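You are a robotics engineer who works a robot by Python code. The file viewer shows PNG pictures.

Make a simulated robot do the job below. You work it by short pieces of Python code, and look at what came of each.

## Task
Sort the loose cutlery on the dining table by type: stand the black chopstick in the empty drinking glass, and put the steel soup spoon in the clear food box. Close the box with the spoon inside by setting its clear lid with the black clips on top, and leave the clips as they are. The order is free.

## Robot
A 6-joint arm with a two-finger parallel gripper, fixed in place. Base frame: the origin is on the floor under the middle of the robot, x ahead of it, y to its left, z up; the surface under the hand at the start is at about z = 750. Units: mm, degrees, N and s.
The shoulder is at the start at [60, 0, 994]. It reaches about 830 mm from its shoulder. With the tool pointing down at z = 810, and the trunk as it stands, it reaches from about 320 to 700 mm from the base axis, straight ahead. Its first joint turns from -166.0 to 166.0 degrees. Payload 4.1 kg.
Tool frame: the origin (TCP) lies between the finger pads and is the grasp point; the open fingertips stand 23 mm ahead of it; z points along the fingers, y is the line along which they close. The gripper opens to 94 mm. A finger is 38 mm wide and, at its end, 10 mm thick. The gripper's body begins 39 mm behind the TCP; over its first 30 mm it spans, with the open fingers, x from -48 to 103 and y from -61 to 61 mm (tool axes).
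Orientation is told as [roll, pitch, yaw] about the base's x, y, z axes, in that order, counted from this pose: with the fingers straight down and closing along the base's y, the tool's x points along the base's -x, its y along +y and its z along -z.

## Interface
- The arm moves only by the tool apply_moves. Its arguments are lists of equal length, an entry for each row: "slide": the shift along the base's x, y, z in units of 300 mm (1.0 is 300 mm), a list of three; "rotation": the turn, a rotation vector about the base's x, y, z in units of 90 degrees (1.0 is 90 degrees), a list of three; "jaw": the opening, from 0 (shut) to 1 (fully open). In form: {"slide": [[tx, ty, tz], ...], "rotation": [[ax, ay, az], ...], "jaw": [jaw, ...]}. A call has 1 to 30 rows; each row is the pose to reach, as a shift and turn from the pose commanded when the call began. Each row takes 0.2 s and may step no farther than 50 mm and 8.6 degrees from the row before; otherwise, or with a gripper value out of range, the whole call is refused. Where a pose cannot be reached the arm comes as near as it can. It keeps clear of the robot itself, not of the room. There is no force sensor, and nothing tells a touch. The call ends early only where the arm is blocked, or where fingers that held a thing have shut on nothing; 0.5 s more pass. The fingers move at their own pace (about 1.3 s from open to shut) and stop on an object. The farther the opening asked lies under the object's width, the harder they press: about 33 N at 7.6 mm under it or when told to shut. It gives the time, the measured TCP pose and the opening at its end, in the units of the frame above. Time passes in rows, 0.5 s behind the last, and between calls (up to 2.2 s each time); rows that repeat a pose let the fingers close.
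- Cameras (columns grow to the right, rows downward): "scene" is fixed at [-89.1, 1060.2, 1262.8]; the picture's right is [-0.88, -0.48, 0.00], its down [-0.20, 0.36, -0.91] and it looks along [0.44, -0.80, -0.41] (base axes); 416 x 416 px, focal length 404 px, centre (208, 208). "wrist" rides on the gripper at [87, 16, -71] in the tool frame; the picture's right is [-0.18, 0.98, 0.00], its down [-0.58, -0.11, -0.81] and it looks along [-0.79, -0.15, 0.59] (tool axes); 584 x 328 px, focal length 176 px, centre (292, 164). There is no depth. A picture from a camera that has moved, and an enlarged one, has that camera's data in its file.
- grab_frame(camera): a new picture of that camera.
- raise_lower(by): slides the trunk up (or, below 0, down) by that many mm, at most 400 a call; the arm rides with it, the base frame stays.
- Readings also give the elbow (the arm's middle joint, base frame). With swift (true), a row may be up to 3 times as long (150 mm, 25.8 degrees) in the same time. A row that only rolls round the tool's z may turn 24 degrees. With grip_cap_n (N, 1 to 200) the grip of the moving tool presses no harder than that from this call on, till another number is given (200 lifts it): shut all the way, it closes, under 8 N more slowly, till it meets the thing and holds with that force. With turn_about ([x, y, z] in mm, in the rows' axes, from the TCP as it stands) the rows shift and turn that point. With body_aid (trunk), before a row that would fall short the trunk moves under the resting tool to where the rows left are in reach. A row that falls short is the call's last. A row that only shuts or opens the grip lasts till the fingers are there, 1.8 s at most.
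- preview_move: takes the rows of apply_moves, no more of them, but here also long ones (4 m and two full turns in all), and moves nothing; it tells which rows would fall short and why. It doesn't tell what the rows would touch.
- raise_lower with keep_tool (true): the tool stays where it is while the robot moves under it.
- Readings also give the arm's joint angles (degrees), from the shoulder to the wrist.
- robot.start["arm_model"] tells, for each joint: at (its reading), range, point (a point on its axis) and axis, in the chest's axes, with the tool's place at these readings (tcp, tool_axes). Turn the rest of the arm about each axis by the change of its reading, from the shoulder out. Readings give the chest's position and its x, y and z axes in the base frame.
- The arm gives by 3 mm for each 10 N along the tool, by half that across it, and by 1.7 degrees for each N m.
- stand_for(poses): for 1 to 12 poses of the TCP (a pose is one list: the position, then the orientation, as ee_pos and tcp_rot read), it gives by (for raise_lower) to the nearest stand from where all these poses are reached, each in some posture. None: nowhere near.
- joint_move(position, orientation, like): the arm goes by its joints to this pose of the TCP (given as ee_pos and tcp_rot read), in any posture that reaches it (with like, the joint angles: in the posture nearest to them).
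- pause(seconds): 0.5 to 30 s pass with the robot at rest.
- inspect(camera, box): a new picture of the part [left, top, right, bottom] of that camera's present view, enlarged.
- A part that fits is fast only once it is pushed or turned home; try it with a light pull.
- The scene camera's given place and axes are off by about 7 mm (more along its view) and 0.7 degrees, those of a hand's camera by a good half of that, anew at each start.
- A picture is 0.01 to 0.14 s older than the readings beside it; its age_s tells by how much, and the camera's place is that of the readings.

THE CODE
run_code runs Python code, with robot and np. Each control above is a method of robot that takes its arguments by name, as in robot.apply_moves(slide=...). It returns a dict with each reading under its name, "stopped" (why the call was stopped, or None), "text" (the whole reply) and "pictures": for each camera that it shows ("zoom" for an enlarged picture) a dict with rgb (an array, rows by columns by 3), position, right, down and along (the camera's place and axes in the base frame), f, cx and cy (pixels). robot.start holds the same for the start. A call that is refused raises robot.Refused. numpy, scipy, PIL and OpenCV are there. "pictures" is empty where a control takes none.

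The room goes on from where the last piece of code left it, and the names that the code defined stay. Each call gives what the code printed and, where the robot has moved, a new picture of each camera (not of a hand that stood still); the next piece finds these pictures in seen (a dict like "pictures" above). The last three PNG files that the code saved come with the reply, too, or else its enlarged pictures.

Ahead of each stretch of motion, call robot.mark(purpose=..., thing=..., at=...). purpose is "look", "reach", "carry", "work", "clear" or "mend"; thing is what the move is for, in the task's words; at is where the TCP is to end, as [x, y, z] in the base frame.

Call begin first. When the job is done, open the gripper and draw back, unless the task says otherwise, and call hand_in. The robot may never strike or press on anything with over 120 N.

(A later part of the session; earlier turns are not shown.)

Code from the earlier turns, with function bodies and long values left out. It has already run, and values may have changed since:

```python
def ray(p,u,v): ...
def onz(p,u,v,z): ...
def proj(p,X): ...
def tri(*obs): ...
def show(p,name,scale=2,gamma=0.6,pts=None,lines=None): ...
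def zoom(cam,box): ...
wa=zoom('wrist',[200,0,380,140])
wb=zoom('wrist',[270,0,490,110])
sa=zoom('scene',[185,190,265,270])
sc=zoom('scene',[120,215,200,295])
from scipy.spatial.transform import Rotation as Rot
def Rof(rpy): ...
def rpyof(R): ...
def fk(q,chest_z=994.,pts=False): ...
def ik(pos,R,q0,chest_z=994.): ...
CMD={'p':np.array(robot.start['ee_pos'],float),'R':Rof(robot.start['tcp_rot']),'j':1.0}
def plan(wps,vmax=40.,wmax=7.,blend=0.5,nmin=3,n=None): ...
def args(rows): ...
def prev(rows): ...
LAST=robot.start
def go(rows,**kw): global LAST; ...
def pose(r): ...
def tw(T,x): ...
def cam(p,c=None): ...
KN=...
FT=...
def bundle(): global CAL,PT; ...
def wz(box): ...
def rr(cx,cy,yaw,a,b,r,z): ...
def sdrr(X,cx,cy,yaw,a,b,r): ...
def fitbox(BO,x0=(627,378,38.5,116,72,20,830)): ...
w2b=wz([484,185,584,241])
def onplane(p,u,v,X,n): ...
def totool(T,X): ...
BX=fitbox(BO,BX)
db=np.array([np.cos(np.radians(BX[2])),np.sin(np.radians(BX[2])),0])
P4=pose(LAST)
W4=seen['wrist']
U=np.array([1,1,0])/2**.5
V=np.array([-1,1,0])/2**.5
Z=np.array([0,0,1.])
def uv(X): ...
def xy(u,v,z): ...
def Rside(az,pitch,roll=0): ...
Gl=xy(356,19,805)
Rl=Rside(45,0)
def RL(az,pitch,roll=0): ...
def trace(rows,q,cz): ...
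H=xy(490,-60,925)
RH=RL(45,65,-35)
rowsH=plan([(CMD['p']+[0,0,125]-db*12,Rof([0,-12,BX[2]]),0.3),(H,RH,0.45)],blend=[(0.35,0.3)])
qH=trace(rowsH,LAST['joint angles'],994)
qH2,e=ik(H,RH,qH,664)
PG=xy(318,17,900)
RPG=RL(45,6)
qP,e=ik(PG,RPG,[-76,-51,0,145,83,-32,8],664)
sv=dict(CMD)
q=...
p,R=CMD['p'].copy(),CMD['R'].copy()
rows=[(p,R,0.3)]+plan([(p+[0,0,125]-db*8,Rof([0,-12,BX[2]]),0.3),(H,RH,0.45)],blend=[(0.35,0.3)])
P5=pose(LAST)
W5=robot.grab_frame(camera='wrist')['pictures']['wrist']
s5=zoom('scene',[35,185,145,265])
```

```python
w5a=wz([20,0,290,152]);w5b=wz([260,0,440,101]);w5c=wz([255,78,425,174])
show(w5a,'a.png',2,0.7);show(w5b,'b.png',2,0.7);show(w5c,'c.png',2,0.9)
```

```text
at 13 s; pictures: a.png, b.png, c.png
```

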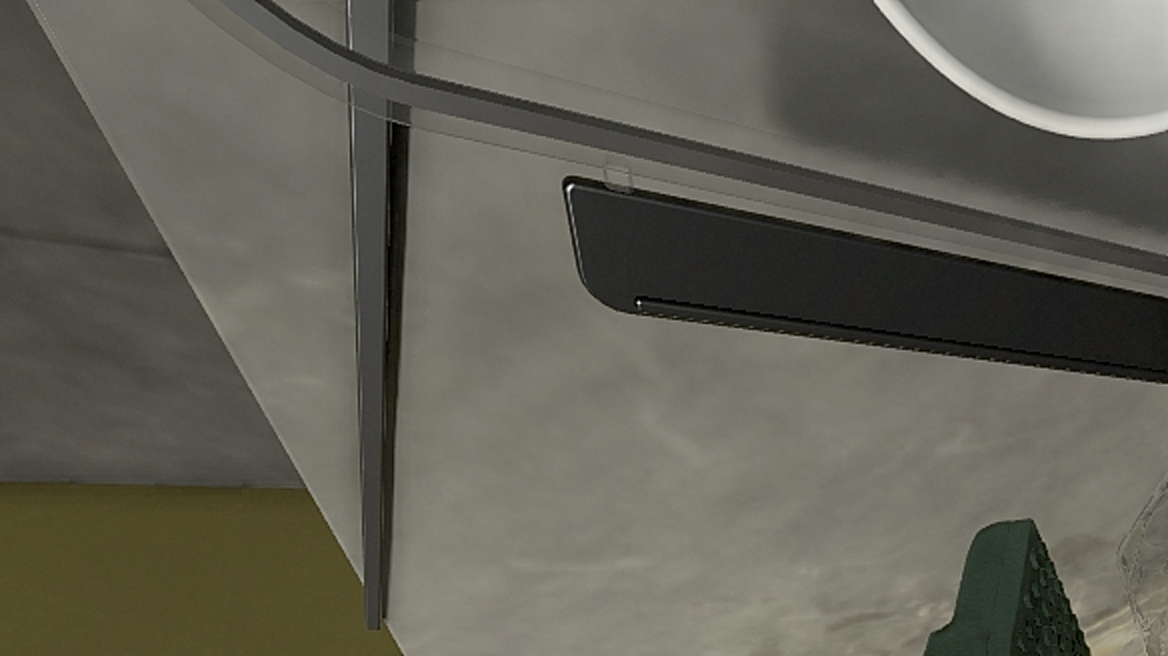

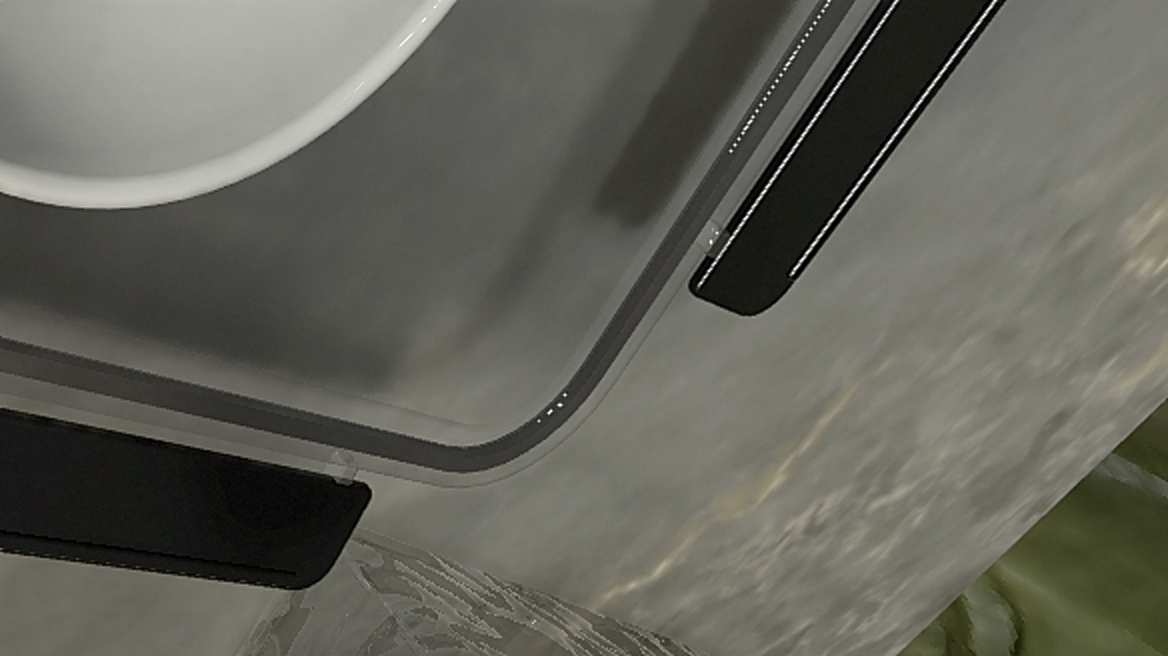

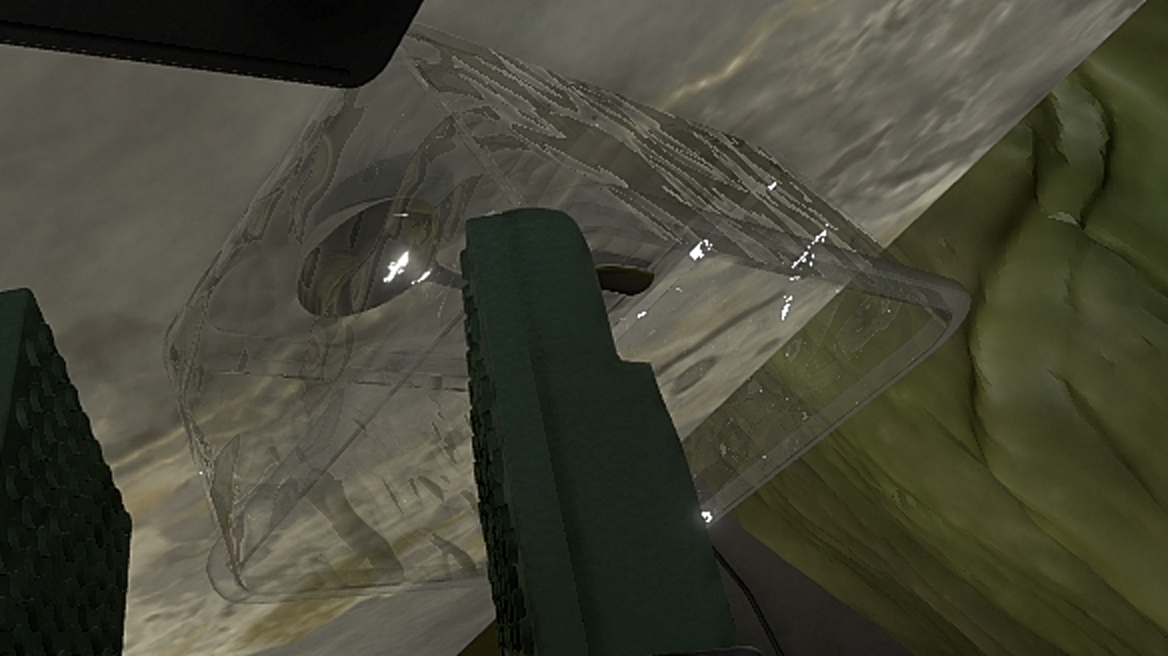

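```python
FT['K1']=[(w5a,619/2,177/2),(wb,175/2,103/2),(sa,289/2,376/2)]
FT['K2']=[(w5b,343/2,467/2),(wb,505/2,397/2),(sc,374/2,194/2),(w2b,635/2,424/2)]
FT['K3']=[(w5b,712/2,238/2),(wb,732/2,353/2),(sc,186/2,330/2)]
FT['K4']=[(wb,943/2,178/2),(sc,226/2,468/2)]
FT['R1']=[(w5a,637/2,302/2),(wb,132/2,186/2),(sa,261/2,331/2)]
FT['ctip']=[(wa,127,176),(sa,182.5,121),(w5a,374/2,629/2)]
KN.append((w5a,1031/2,519/2,tw(P5,[19,-20.6,23]),.7))
bundle()
print({n:uv(PT[n]) for n in PT})
print('lid edge',[uv(onz(cam(p),u/2,v/2,811)) for p,u,v in [(w5a,410,123),(w5a,590,162),(w5a,1160,287),(w5b,380,477),(w5b,640,345),(w5b,868,5)]])
print('near knuckles',[uv(onz(cam(sa),u/2,v/2,PT['K2'][2])) for u,v in [(554,445),(645,566),(512,705)]],uv(onz(cam(sc),508/2,553/2,PT['K2'][2])))
for nm,u,v,vv in [('catch bottom',452,265,-80),('clip outer under',497,340,-87),('ridge top',385,417,-85),('skirt bottom',330,300,-61),('lid top',450,453,-50)]:
    print(nm,uv(onplane(cam(w2b),u/2,v/2,V*vv,V)))
robot.mark(purpose='reach',thing='clear lid with the black clips',at=xy(356,17,805).round(0).tolist())
r=robot.raise_lower(by=-330,keep_tool=True);LAST=r;print(r['text'],r['stopped'])
```

```text
cost 44.03137671942657 CAL [2.07, -1.53, 1.73, 0.02, 0.14, -0.26, 2.47, -4.69, 2.51, 0.01, -0.1, 0.26] sd [0.45, 0.39, 0.56, 0.14, 0.11, 0.13, 2.19, 3.13, 2.41, 0.16, 0.13, 0.15]
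ctip [423.6  70.3 753.1] [1.2 2.  1.6] [0.7, 0.4, 0.9]
send [609.3 203.1 752.8] [0.8 0.8 0.8] [1.0, 1.2, 0.4]
sneck [526.9 104.6 765. ] [0.7 0.7 0.9] [1.0, 0.5, 0.1]
L1 [343.4 251.4 810.6] [0.9 1.  1.1] [0.1, 0.1]
L2 [455.  363.4 810.4] [1.1 1.  1.1] [0.2, 0.1]
F1 [452.9 427.5 811. ] [1.2 1.  1.2] [0.6, 0.2]
F2 [400.1 479.7 811. ] [1.2 1.1 1.3] [0.2, 0.1]
K1 [346.6 258.7 810.7] [0.7 0.8 1.1] [0.5, 0.3, 0.5]
K2 [447.9 360.2 810.5] [0.8 0.7 0.8] [1.2, 2.0, 0.4, 3.3]
K3 [446.  431.6 809.5] [1.  0.8 1. ] [0.6, 1.5, 0.4]
K4 [403.6 472.9 809.3] [1.2 1.1 1.3] [0.3, 0.1]
R1 [362.2 244.1 812.8] [0.8 0.9 1.1] [0.3, 0.6, 0.3]
{'ctip': array([ 349.2, -249.8,  753.1]), 'send': array([ 574.4, -287.2,  752.8]), 'sneck': array([ 446.5, -298.6,  765. ]), 'L1': array([420.6, -65.1, 810.6]), 'L2': array([578.7, -64.7, 810.4]), 'F1': array([622.5, -18. , 811. ]), 'F2': array([622.1,  56.3, 811. ]), 'K1': array([428. , -62.1, 810.7]), 'K2': array([571.4, -62. , 810.5]), 'K3': array([620.6, -10.2, 809.5]), 'K4': array([619.8,  49. , 809.3]), 'R1': array([428.7, -83.5, 812.8])}
lid edge [array([403.4, -60.8, 811. ]), array([424.8, -60.7, 811. ]), array([536.3, -60.4, 811. ]), array([579.3, -60.7, 811. ]), array([619.6, -27.4, 811. ]), array([618.5,  22.8, 811. ])]
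near knuckles [array([378.1, -10.8, 810.5]), array([378.2,  49.2, 810.5]), array([425.9,  97. , 810.5])] [569.9  99.  810.5]
catch bottom [564.1 -80.  800.3]
clip outer under [557.7 -87.  807.3]
ridge top [570.8 -85.  811.4]
skirt bottom [593.2 -61.  798.2]
lid top [601.4 -50.  811.9]
time_s: 18.8
ee_pos: [388.2, 304.1, 924.3]
tcp_rot: [20.9, -13.9, -12.9]
opening: 40.6
joint angles: [-42.4, 3.1, 0.0, 73.9, 1.1, 78.0, 52.7]
elbow: [97.5, 34.4, 971.9]
trunk travel left (down, up): [-94.0, 496.0]
chest position: [0.1, -1.0, 666.6]
chest axes: [[1.0, 0.0, 0.0001], [0.0, 1.0, -0.0001], [-0.0001, 0.0001, 1.0]] None
at 19 s; pictures: scene, wrist
```

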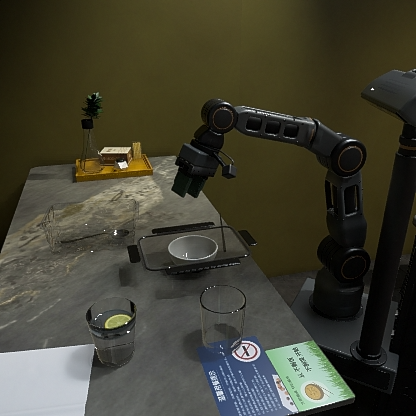

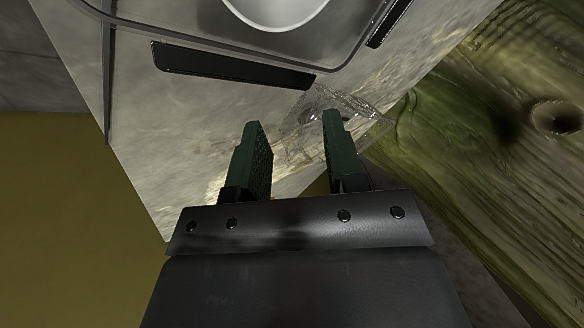

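```python
PG=xy(318,19,900);RPG=RL(45,6)
r=robot.joint_move(position=PG.tolist(),orientation=rpyof(RPG).tolist(),like=qP.tolist());LAST=r;print(r['text'],r['stopped'])
CMD.update(p=PG.copy(),R=RPG.copy())
P6=pose(LAST);print(uv(P6[0]),PG,rpyof(RPG))
W6=robot.grab_frame(camera='wrist')['pictures']['wrist'];W6['T']=P6
LC=xy(499.2,19.2,811)
show(cam(W6),'a.png',2,0.7,lines=[rr(LC[0],LC[1],45.1,120,79.7,27,811),rr(*BX)])
```

```text
time_s: 21.7
ee_pos: [210.7, 237.9, 899.1]
tcp_rot: [84.2, 0.0, -44.7]
opening: 40.6
joint angles: [-76.4, -51.4, 0.0, 142.5, 99.3, -31.5, -7.3]
elbow: [9.6, -214.1, 891.3]
trunk travel left (down, up): [-94.0, 496.0]
chest position: [0.1, -1.0, 666.7]
chest axes: [[1.0, 0.0, 0.0001], [0.0, 1.0, -0.0001], [-0.0001, 0.0001, 1.0]] None
[317.2  19.2 899.1] [211.4 238.3 900. ] [ 84.   0. -45.]
at 22 s; pictures: scene, wrist, a.png
```

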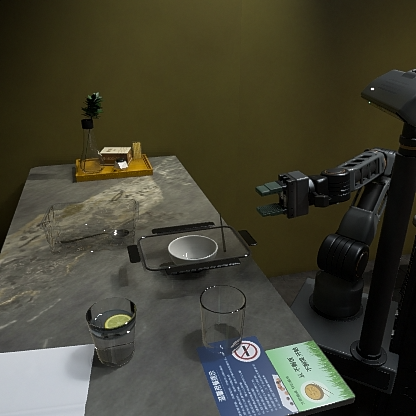

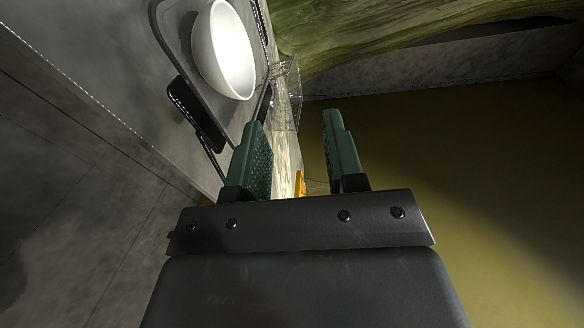

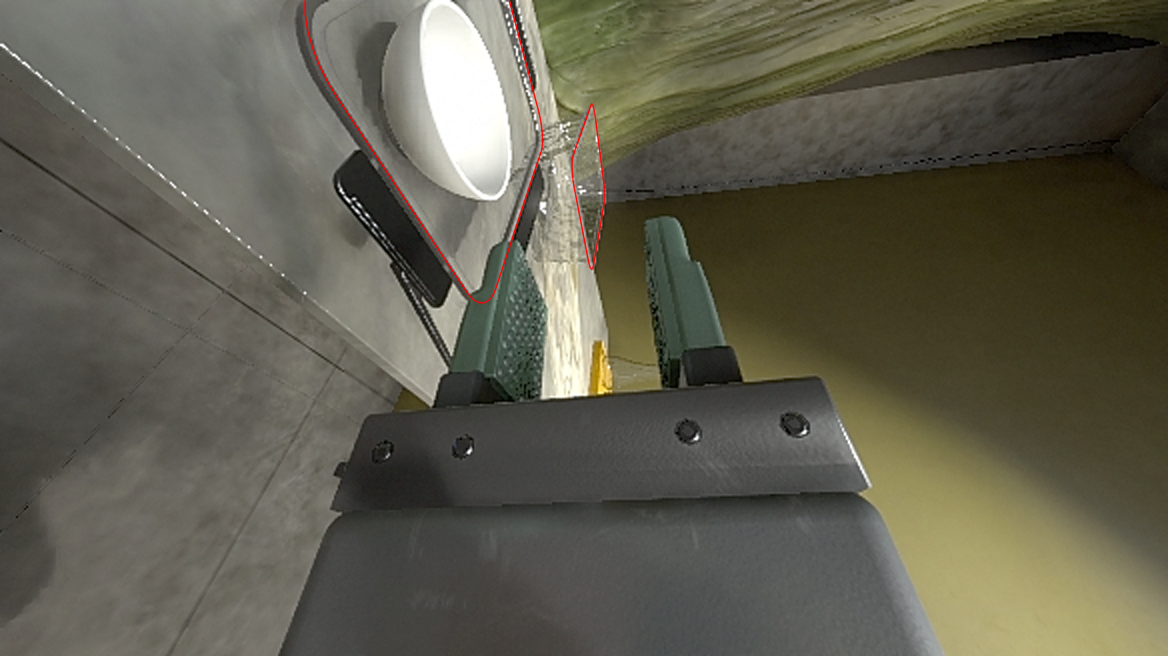

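```python
w6a=wz([110,60,290,161]);w6b=wz([200,40,380,141]);s6=zoom('scene',[230,165,320,255])
show(w6a,'a.png',2,0.6)
robot.mark(purpose='reach',thing='clear lid with the black clips',at=xy(358,19,805).round(0).tolist())
r=robot.raise_lower(by=-92);LAST=r;print(r['text'],r['stopped'])
CMD['p']=CMD['p']-Z*92
P7=pose(LAST);print(uv(P7[0]))
w7a=wz([190,45,400,163]);show(w7a,'b.png',2,0.5)
s7=zoom('scene',[222,200,292,270]);show(s7,'c.png',2.5,0.45)
```

```text
time_s: 23.4
ee_pos: [210.7, 237.8, 808.3]
tcp_rot: [84.2, 0.0, -44.7]
opening: 40.6
joint angles: [-76.7, -51.3, 0.0, 142.4, 99.3, -31.8, -7.3]
elbow: [8.7, -213.5, 796.1]
trunk travel left (down, up): [-2.0, 588.0]
chest position: [-0.5, -0.7, 573.0]
chest axes: [[1.0, 0.0, 0.0], [0.0, 1.0, -0.0001], [0.0, 0.0001, 1.0]] None
[317.1  19.2 808.3]
at 23 s; pictures: scene, wrist, a.png, b.png, c.png
```

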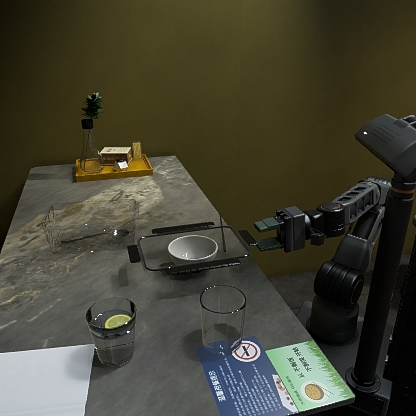

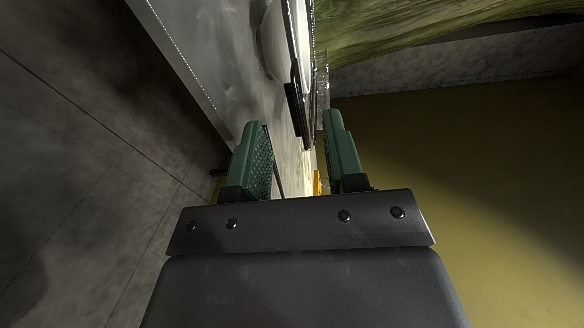

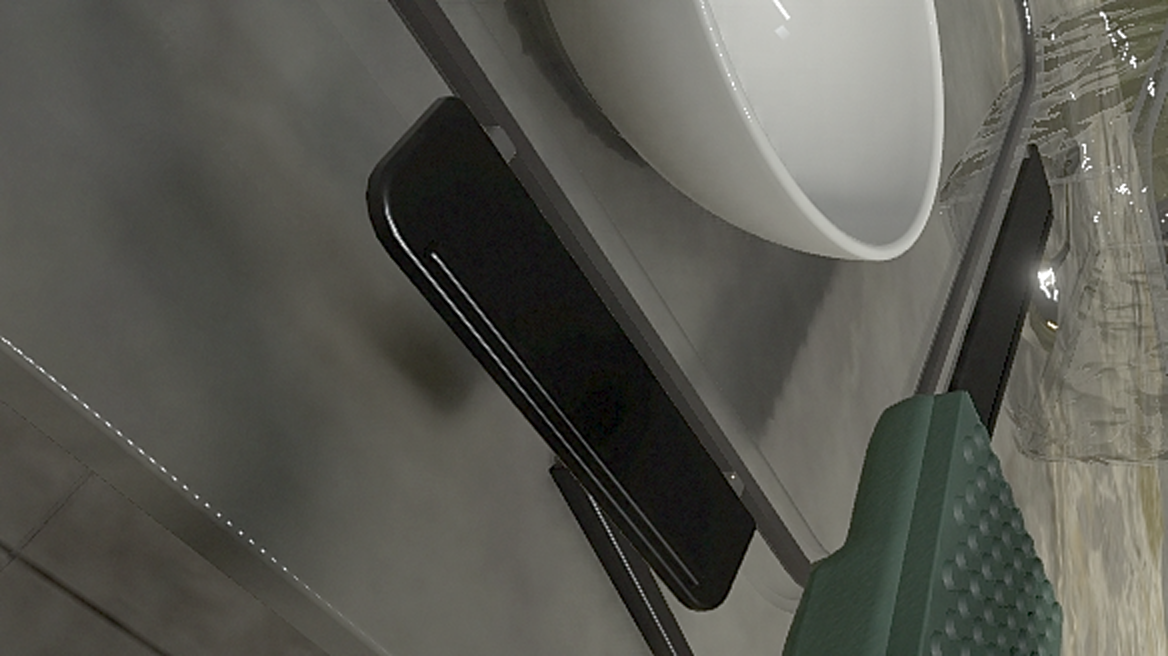

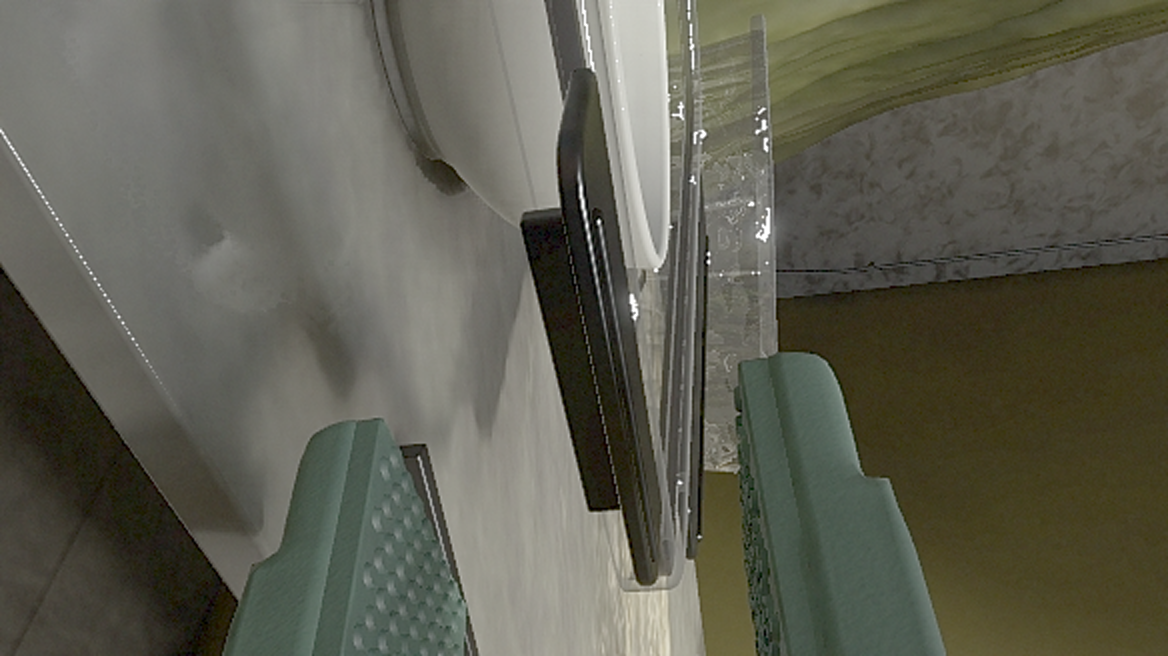

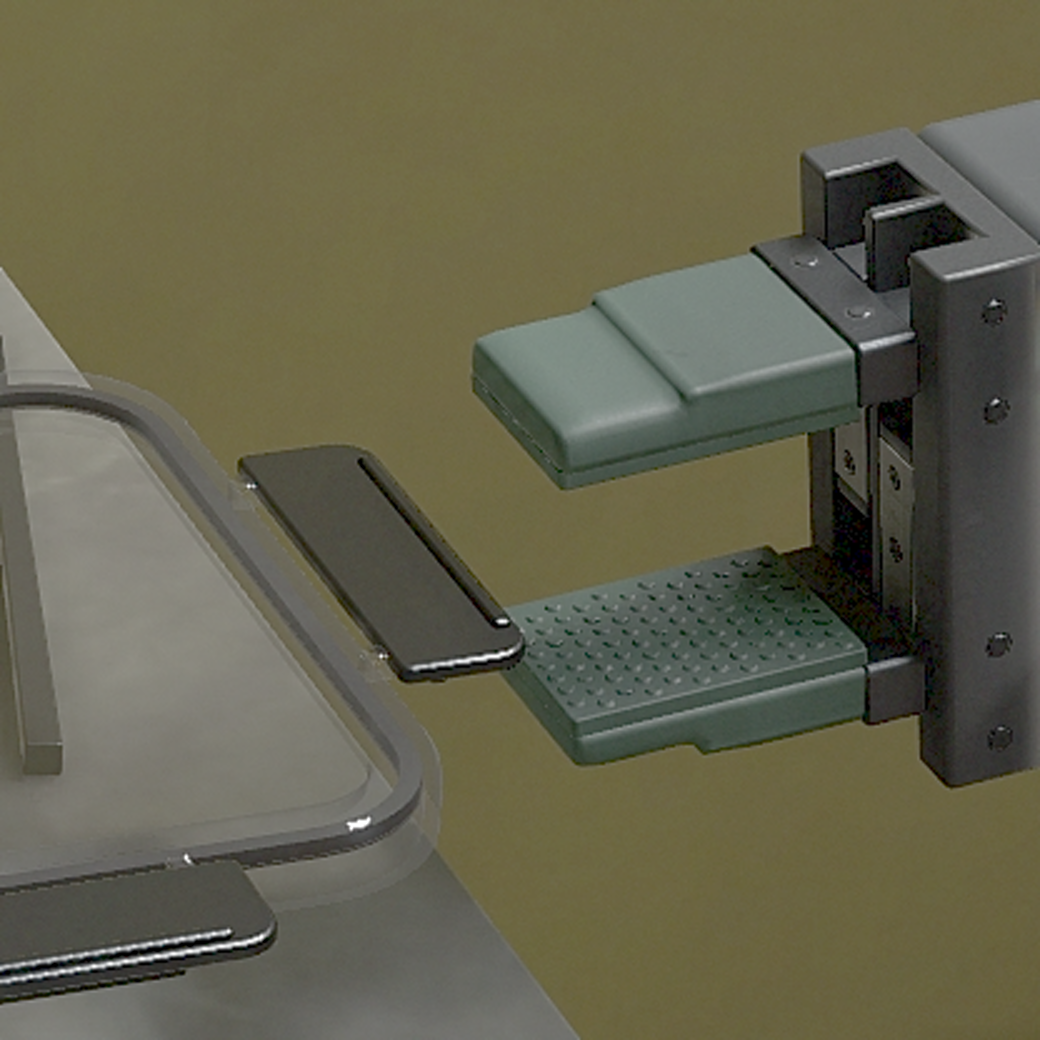

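```python
FT['K2']=FT['K2'][:3]
FT['N1']=[(w6a,432/2,254/2),(w7a,598/2,214/2),(s7,502/2.5,621/2.5)]
FT['N2']=[(w6a,698/2,583/2),(w7a,655/2,555/2),(s7,362/2.5,460/2.5)]
FT['K5']=[(w6a,500/2,145/2),(s7,378/2.5,655/2.5)]
FT['K6']=[(w6a,735/2,484/2),(s7,246/2.5,484/2.5)]
FT['cend']=[(w7a,425/2,446/2),(s7,23/2.5,745/2.5)]
KN+=[(s7,566/2.5,489/2.5,tw(P7,[19,20.6,23]),.6),(s7,473/2.5,390/2.5,tw(P7,[-19,20.6,23]),.6),(s7,578/2.5,721/2.5,tw(P7,[19,-20.6,23]),.6)]
bundle()
print({n:uv(PT[n]) for n in PT})
for p,u,v,X,s in KN:
    o,dd=ray(cam(p),u,v);print(uv((X-o)-dd*((X-o)@dd)))
for uu in (358,361,364,367): print('catch',uv(onplane(cam(w7a),522/2,220/2,U*uu,U)),uv(onplane(cam(w7a),588/2,510/2,U*uu,U)))
print('skirt bottom',uv(onplane(cam(w7a),488/2,5/2,U*380,U)),uv(onplane(cam(w7a),530/2,195/2,U*380,U)),uv(onplane(cam(w7a),610/2,545/2,U*380,U)))
print('lid top',uv(onplane(cam(w7a),596/2,5/2,U*381,U)))
print('table edge',[uv(onz(cam(p),u/2,v/2,750)) for p,u,v in [(w7a,2,130),(w7a,160,385),(w6a,2,340),(w6a,300,578),(w5a,28,0),(w5a,400,650)]])
```

```text
cost 41.937385763955284 CAL [1.76, -1.76, 1.47, -0.33, 0.27, 0.2, 3.63, 1.17, 4.28, 0.09, -0.16, -0.02] sd [0.43, 0.38, 0.49, 0.13, 0.1, 0.12, 1.73, 2.15, 2.34, 0.15, 0.09, 0.11]
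ctip [421.5  72.1 752.7] [1.2 2.  1.5] [0.0, 0.0, 0.0]
send [609.6 202.7 752. ] [0.8 0.8 0.8] [0.3, 0.8, 0.5]
sneck [526.4 104.7 764.3] [0.7 0.6 0.8] [0.4, 0.1, 0.1]
L1 [343.1 252.4 809.9] [0.8 1.  0.9] [0.2, 0.1]
L2 [456.  364.  809.6] [1. 1. 1.] [0.4, 0.1]
F1 [454.3 428.3 810.3] [1. 1. 1.] [0.2, 0.1]
F2 [401.5 481.1 810.4] [1.  1.  1.1] [0.6, 0.2]
K1 [346.3 259.5 809.9] [0.7 0.8 0.9] [0.3, 0.4, 0.4]
K2 [448.1 360.7 809.1] [0.8 0.7 0.8] [0.7, 1.3, 0.4]
K3 [447.3 432.6 809. ] [0.8 0.7 0.8] [0.7, 1.4, 0.2]
K4 [405.  474.3 808.7] [1.  1.  1.1] [0.9, 0.3]
R1 [361.8 244.8 812. ] [0.7 0.8 0.9] [0.2, 0.7, 0.2]
N1 [217.7 285.8 811.5] [0.6 0.5 0.5] [1.2, 1.0, 0.2]
N2 [260.1 244.5 810.9] [0.7 0.5 0.5] [1.2, 1.0, 0.3]
K5 [232.5 301.1 809.3] [0.7 0.7 0.7] [0.5, 0.4]
K6 [274.7 258.9 809.5] [0.8 0.8 0.7] [0.5, 0.4]
cend [309.2 270.2 755.9] [0.8 0.7 0.7] [0.1, 0.0]
{'ctip': array([ 349. , -247.1,  752.7]), 'send': array([ 574.4, -287.7,  752. ]), 'sneck': array([ 446.2, -298.2,  764.3]), 'L1': array([421.1, -64.1, 809.9]), 'L2': array([579.8, -65. , 809.6]), 'F1': array([624.1, -18.4, 810.3]), 'F2': array([624.1,  56.3, 810.4]), 'K1': array([428.3, -61.3, 809.9]), 'K2': array([571.9, -61.9, 809.1]), 'K3': array([622.2, -10.4, 809. ]), 'K4': array([621.7,  49.1, 808.7]), 'R1': array([429. , -82.7, 812. ]), 'N1': array([356.1,  48.2, 811.5]), 'N2': array([356.8, -11. , 810.9]), 'K5': array([377.3,  48.5, 809.3]), 'K6': array([377.3, -11.1, 809.5]), 'cend': array([409.7, -27.6, 755.9])}
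[1.3 1.3 1. ]
[ 1.1 -0.3  1.1]
[-0.7  0.5 -0.6]
[-1.   0.7 -1. ]
[-0.6  0.1  0.1]
[ 0.9 -0.3  0.2]
[-0.   0.  -0.1]
[-1.3  0.2  0.7]
[ 0.4 -0.2  0.4]
[ 0.4 -0.1 -0. ]
[ 0.5  1.  -0.7]
[ 0.1  0.5 -1. ]
[-0.2  0.3 -0.3]
[-0.  -0.2  0.3]
catch [358.   48.7 802.5] [358.    0.4 801.9]
catch [361.   47.  801.7] [361.   -2.6 801.2]
catch [364.   45.4 800.9] [364.   -5.5 800.4]
catch [367.   43.8 800.2] [367.   -8.5 799.6]
skirt bottom [380.   63.8 799. ] [380.   40.1 798.8] [380.  -31.3 798.9]
lid top [381.   61.4 811.7]
table edge [array([351.3,  70. , 750. ]), array([350.7,  36.4, 750. ]), array([349.8,  46.6, 750. ]), array([350.5,   0.4, 750. ]), array([351.2, -83.6, 750. ]), array([ 351.3, -262.2,  750. ])]
at 23 s; pictures: none, as the robot has not moved
```

```python
Gl=xy(359.8,18.7,805.2);Rl=RL(45,0)
rows=plan([(Gl,Rl,0.24)],vmax=15)
prev(rows)
robot.mark(purpose='reach',thing='clear lid with the black clips',at=Gl.round(0).tolist())
r=go(rows)
P8=pose(LAST);print(uv(P8[0]))
w8a=wz([210,70,370,160]);show(w8a,'b.png',2,0.5)
s8=zoom('scene',[222,205,292,275]);show(s8,'c.png',2.5,0.45)
```

```text
5 rows: every row is in reach
time_s: 25.1
ee_pos: [240.2, 266.2, 805.3]
tcp_rot: [89.7, 0.0, -44.9]
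opening: 21.9
joint angles: [-68.3, -42.7, 0.0, 142.4, 68.9, -24.9, 23.2]
elbow: [-6.9, -173.9, 825.6]
joints allow a turn about the tool's z of: [150.0, -190.0]
trunk travel left (down, up): [-2.0, 588.0]
chest position: [-0.5, -0.7, 573.0]
chest axes: [[1.0, 0.0, 0.0], [0.0, 1.0, -0.0001], [0.0, 0.0001, 1.0]]
stopped None cmd [241.2 267.6 805.2] [ 90.   0. -45.]
[358.1  18.4 805.3]
at 25 s; pictures: scene, wrist, b.png, c.png
```

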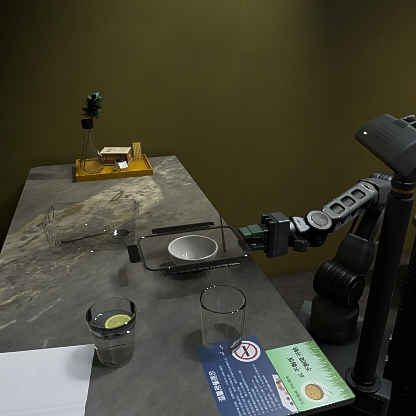

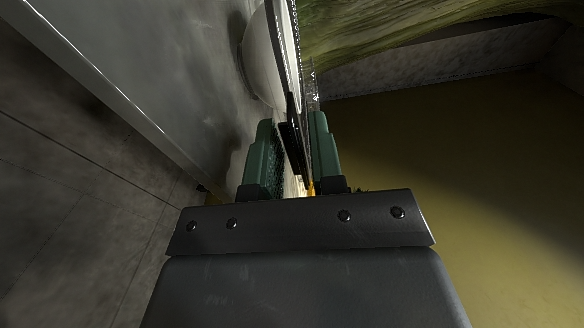

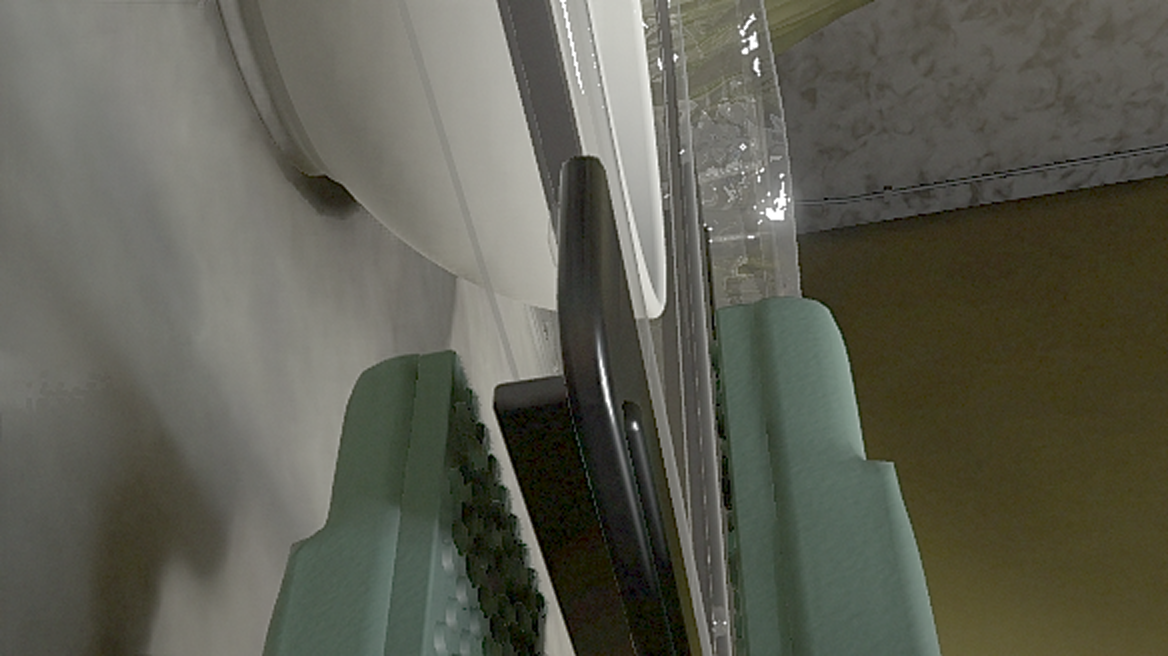

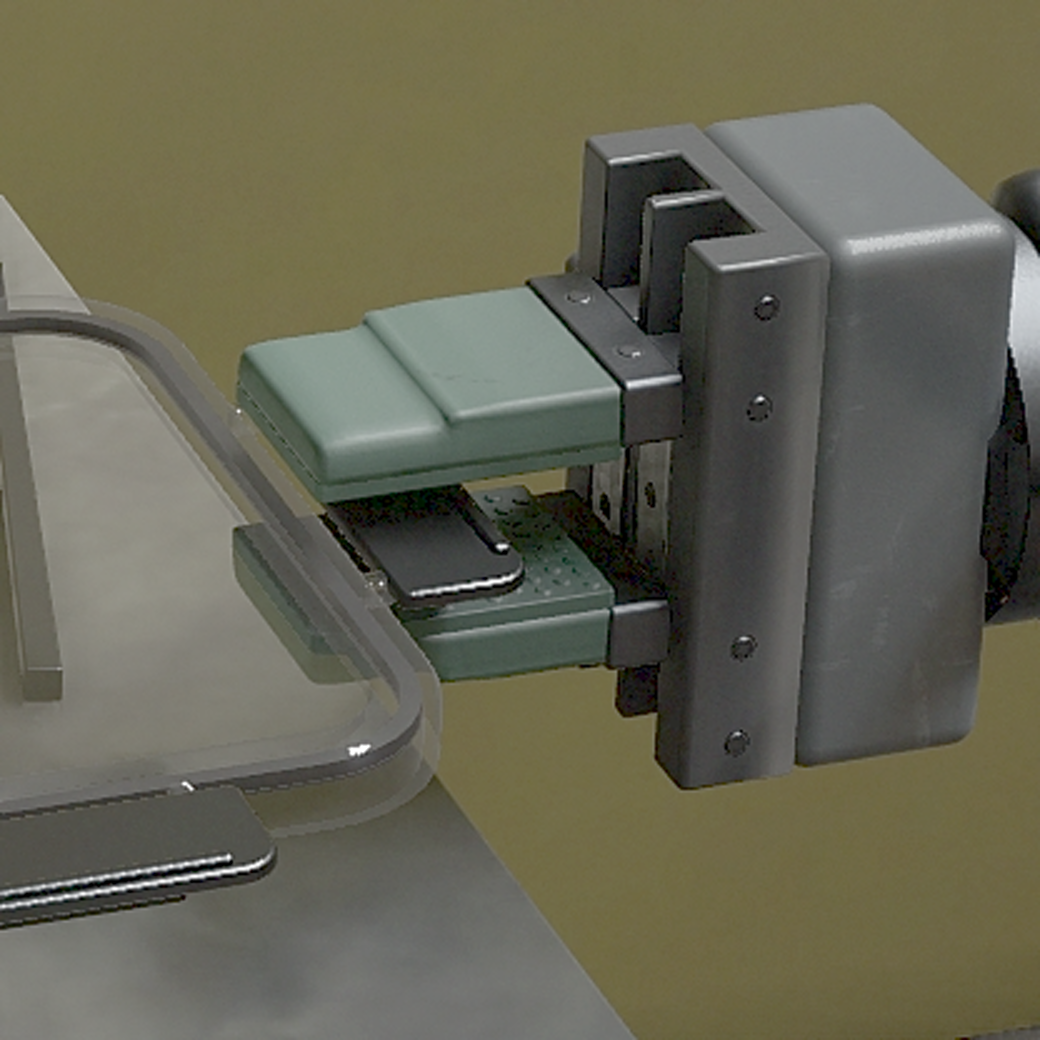

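```python
c=cam(s8)
print('upper tip',uv(onz(c,322/2.5,503/2.5,805.3+11.1)),uv(onz(c,237/2.5,399/2.5,805.3+11.1)))
print('lower tip',uv(onz(c,234/2.5,529/2.5,805.3-11.3)))
print('lid outer top',[uv(onz(c,u/2.5,v/2.5,811)) for u,v in [(195,358),(222,393),(410,630),(430,665)]])
print('gasket',[uv(onz(c,u/2.5,v/2.5,809)) for u,v in [(200,386),(395,635)]])
print('far: lid outer top',[uv(onz(cam(sc),u/2,v/2,811)) for u,v in [(176,275),(232,490)]],'gasket',[uv(onz(cam(sc),u/2,v/2,809)) for u,v in [(190,285),(252,520)]])
c=cam(w8a)
print('skirt bottom',[uv(onplane(c,u/2,v/2,U*379.4,U)) for u,v in [(397,0),(512,375)]],[uv(onz(c,u/2,v/2,798.9)) for u,v in [(397,0),(403,0),(512,375),(519,375)]])
print('finger',uv(onplane(c,455/2,351/2,U*381.1,U)),uv(onplane(c,717/2,308/2,U*381.1,U)))
print('catch',tri((c,496/2,400/2),(cam(w7a),522/2,220/2)),uv(tri((c,496/2,400/2),(cam(w7a),522/2,220/2))[0]))
print('ridge',uv(onplane(c,645/2,425/2,U*356.5,U)),'lid top',uv(onplane(c,590/2,0,U*381,U)))
```

```text
upper tip [381.6  35.2 816.4] [382.3  -1.9 816.4]
lower tip [383.2   0.9 794. ]
lid outer top [array([380.3, -27.6, 811. ]), array([380.2, -14.4, 811. ]), array([379.3,  67.8, 811. ]), array([380.4,  78.6, 811. ])]
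gasket [array([381.5, -21.4, 809. ]), array([380.8,  65.3, 809. ])]
far: lid outer top [array([621.7, -32.7, 811. ]), array([621.8,  62.2, 811. ])] gasket [array([619. , -30.9, 809. ]), array([619.1,  71.6, 809. ])]
skirt bottom [array([379.4,  68.3, 799.7]), array([379.4,  35. , 799.5])] [array([382.6,  66.9, 798.9]), array([384.4,  66. , 798.9]), array([382. ,  32.9, 798.9]), array([384.7,  30.6, 798.9])]
finger [381.1  37.2 794.8] [381.1  37.4 818.3]
catch (array([224.4, 289.2, 801.4]), [0.24819385374964675, 0.248193853749729]) [363.2  45.9 801.4]
ridge [356.5  47.3 813.1] lid top [381.   65.  812.6]
at 25 s; pictures: none, as the robot has not moved
```

```python
p=CMD['p']+U*1.2-Z*0.2
robot.mark(purpose='reach',thing='clear lid with the black clips',at=p.round(0).tolist())
r=go([(p,Rl,0.24),(p,Rl,0.0)])
P9=pose(LAST);print(uv(P9[0]))
w9a=wz([210,70,370,160]);show(w9a,'b.png',2,0.5)
s9=zoom('scene',[120,180,300,300]);show(s9,'c.png',2.5,0.5)
s9b=zoom('scene',[120,215,200,295]);show(s9b,'a.png')
w9b=wz([200,0,380,101])
```

```text
time_s: 25.8
ee_pos: [242.5, 267.9, 805.1]
tcp_rot: [89.9, 0.0, -44.8]
opening: 11.2
joint angles: [-68.1, -42.5, 0.0, 142.3, 68.4, -24.8, 23.7]
elbow: [-7.3, -171.3, 826.8]
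joints allow a turn about the tool's z of: [150.0, -190.0]
trunk travel left (down, up): [-2.0, 588.0]
chest position: [-0.5, -0.7, 573.0]
chest axes: [[1.0, 0.0, 0.0001], [0.0, 1.0, -0.0001], [-0.0001, 0.0001, 1.0]]
stopped None cmd [242.  268.5 805. ] [ 90.  -0. -45.]
[360.9  18.  805.1]
at 26 s; pictures: scene, wrist, b.png, c.png, a.png
```

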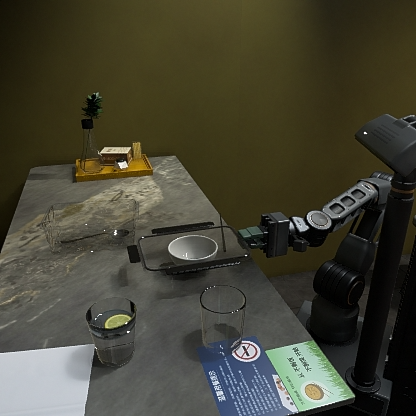

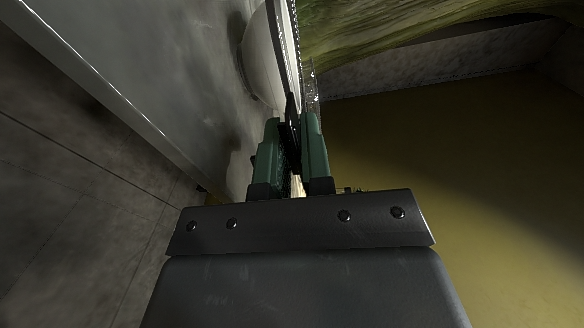

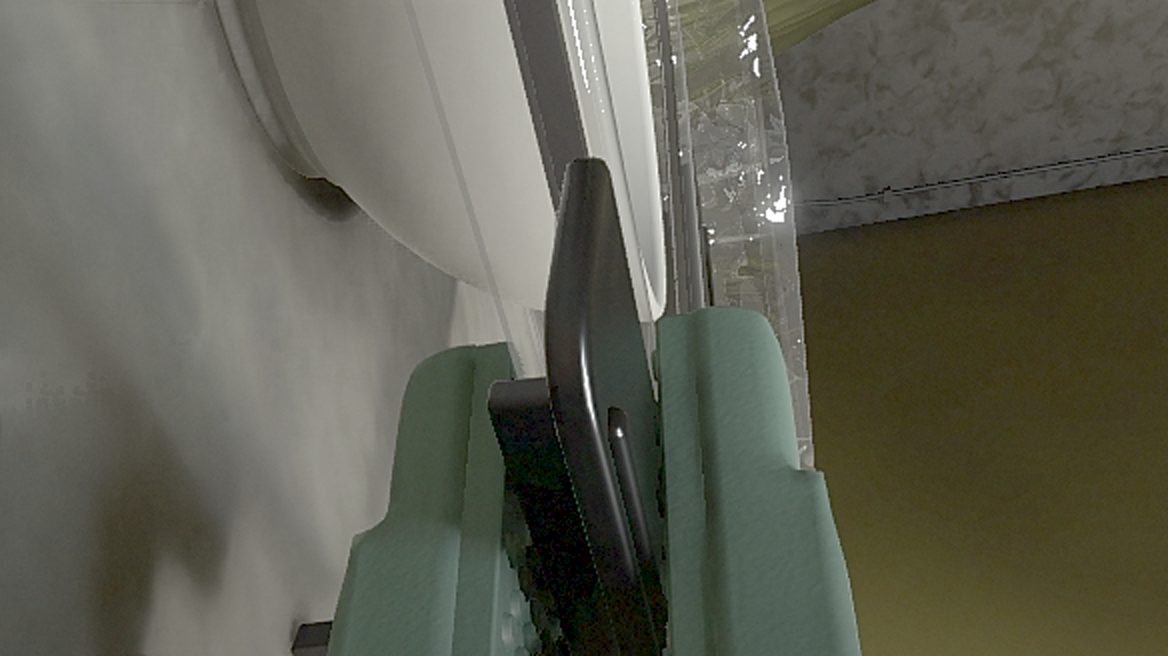

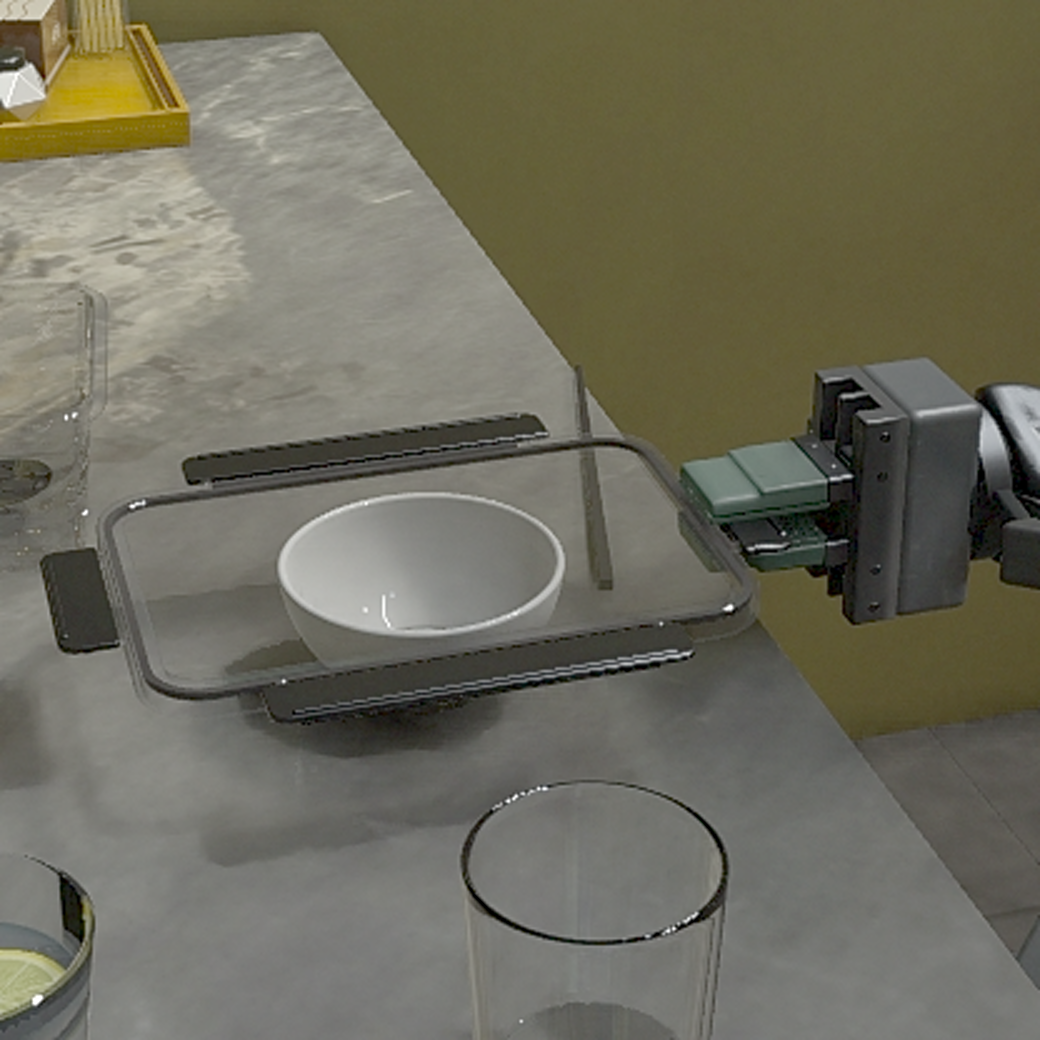

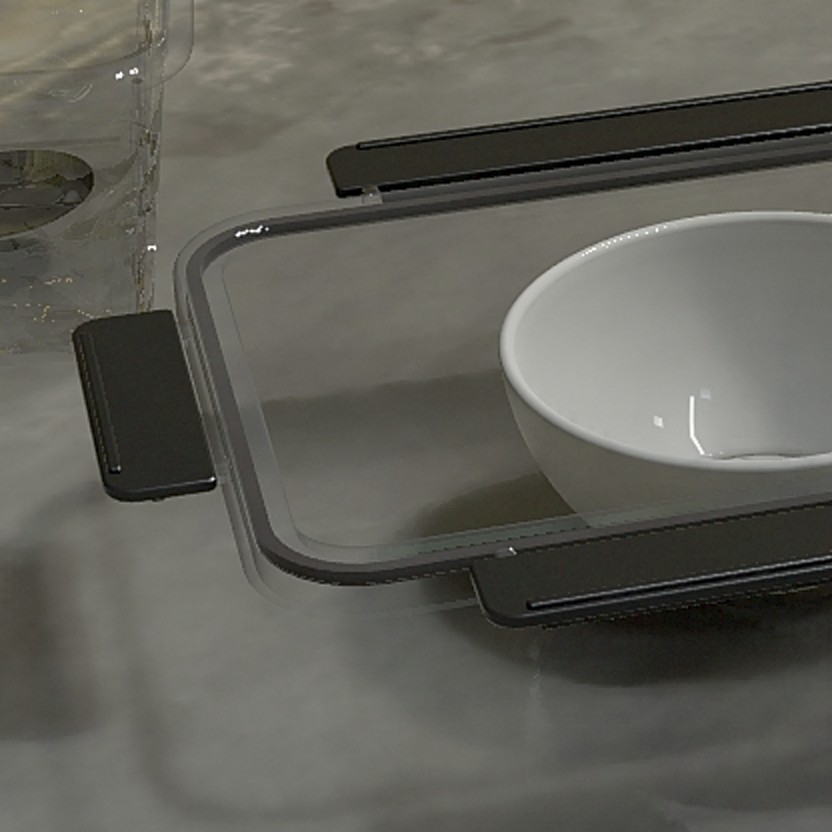

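```python
robot.mark(purpose='carry',thing='clear lid with the black clips',at=[521,295,830])
r=go(plan([(CMD['p']+Z*20,Rl,0)],vmax=8))
P10=pose(LAST);print(uv(P10[0]))
w10a=wz([210,70,370,160]);show(w10a,'b.png',2,0.5)
s10=zoom('scene',[120,180,300,300]);show(s10,'c.png',2.5,0.5)
s10b=zoom('scene',[120,215,200,295]);show(s10b,'a.png')
```

```text
time_s: 27.1
ee_pos: [243.3, 269.9, 825.3]
tcp_rot: [89.8, -0.2, -44.9]
opening: 11.1
joint angles: [-68.1, -42.5, 0.0, 139.0, 75.7, -23.7, 15.5]
elbow: [-7.3, -171.3, 826.8]
joints allow a turn about the tool's z of: [150.0, -190.0]
trunk travel left (down, up): [-2.0, 588.0]
chest position: [-0.5, -0.6, 573.0]
chest axes: [[1.0, 0.0, 0.0], [0.0, 1.0, -0.0001], [0.0, 0.0001, 1.0]]
stopped None cmd [242.  268.5 825. ] [ 90.  -0. -45.]
[362.9  18.8 825.3]
at 27 s; pictures: scene, wrist, b.png, c.png, a.png
```

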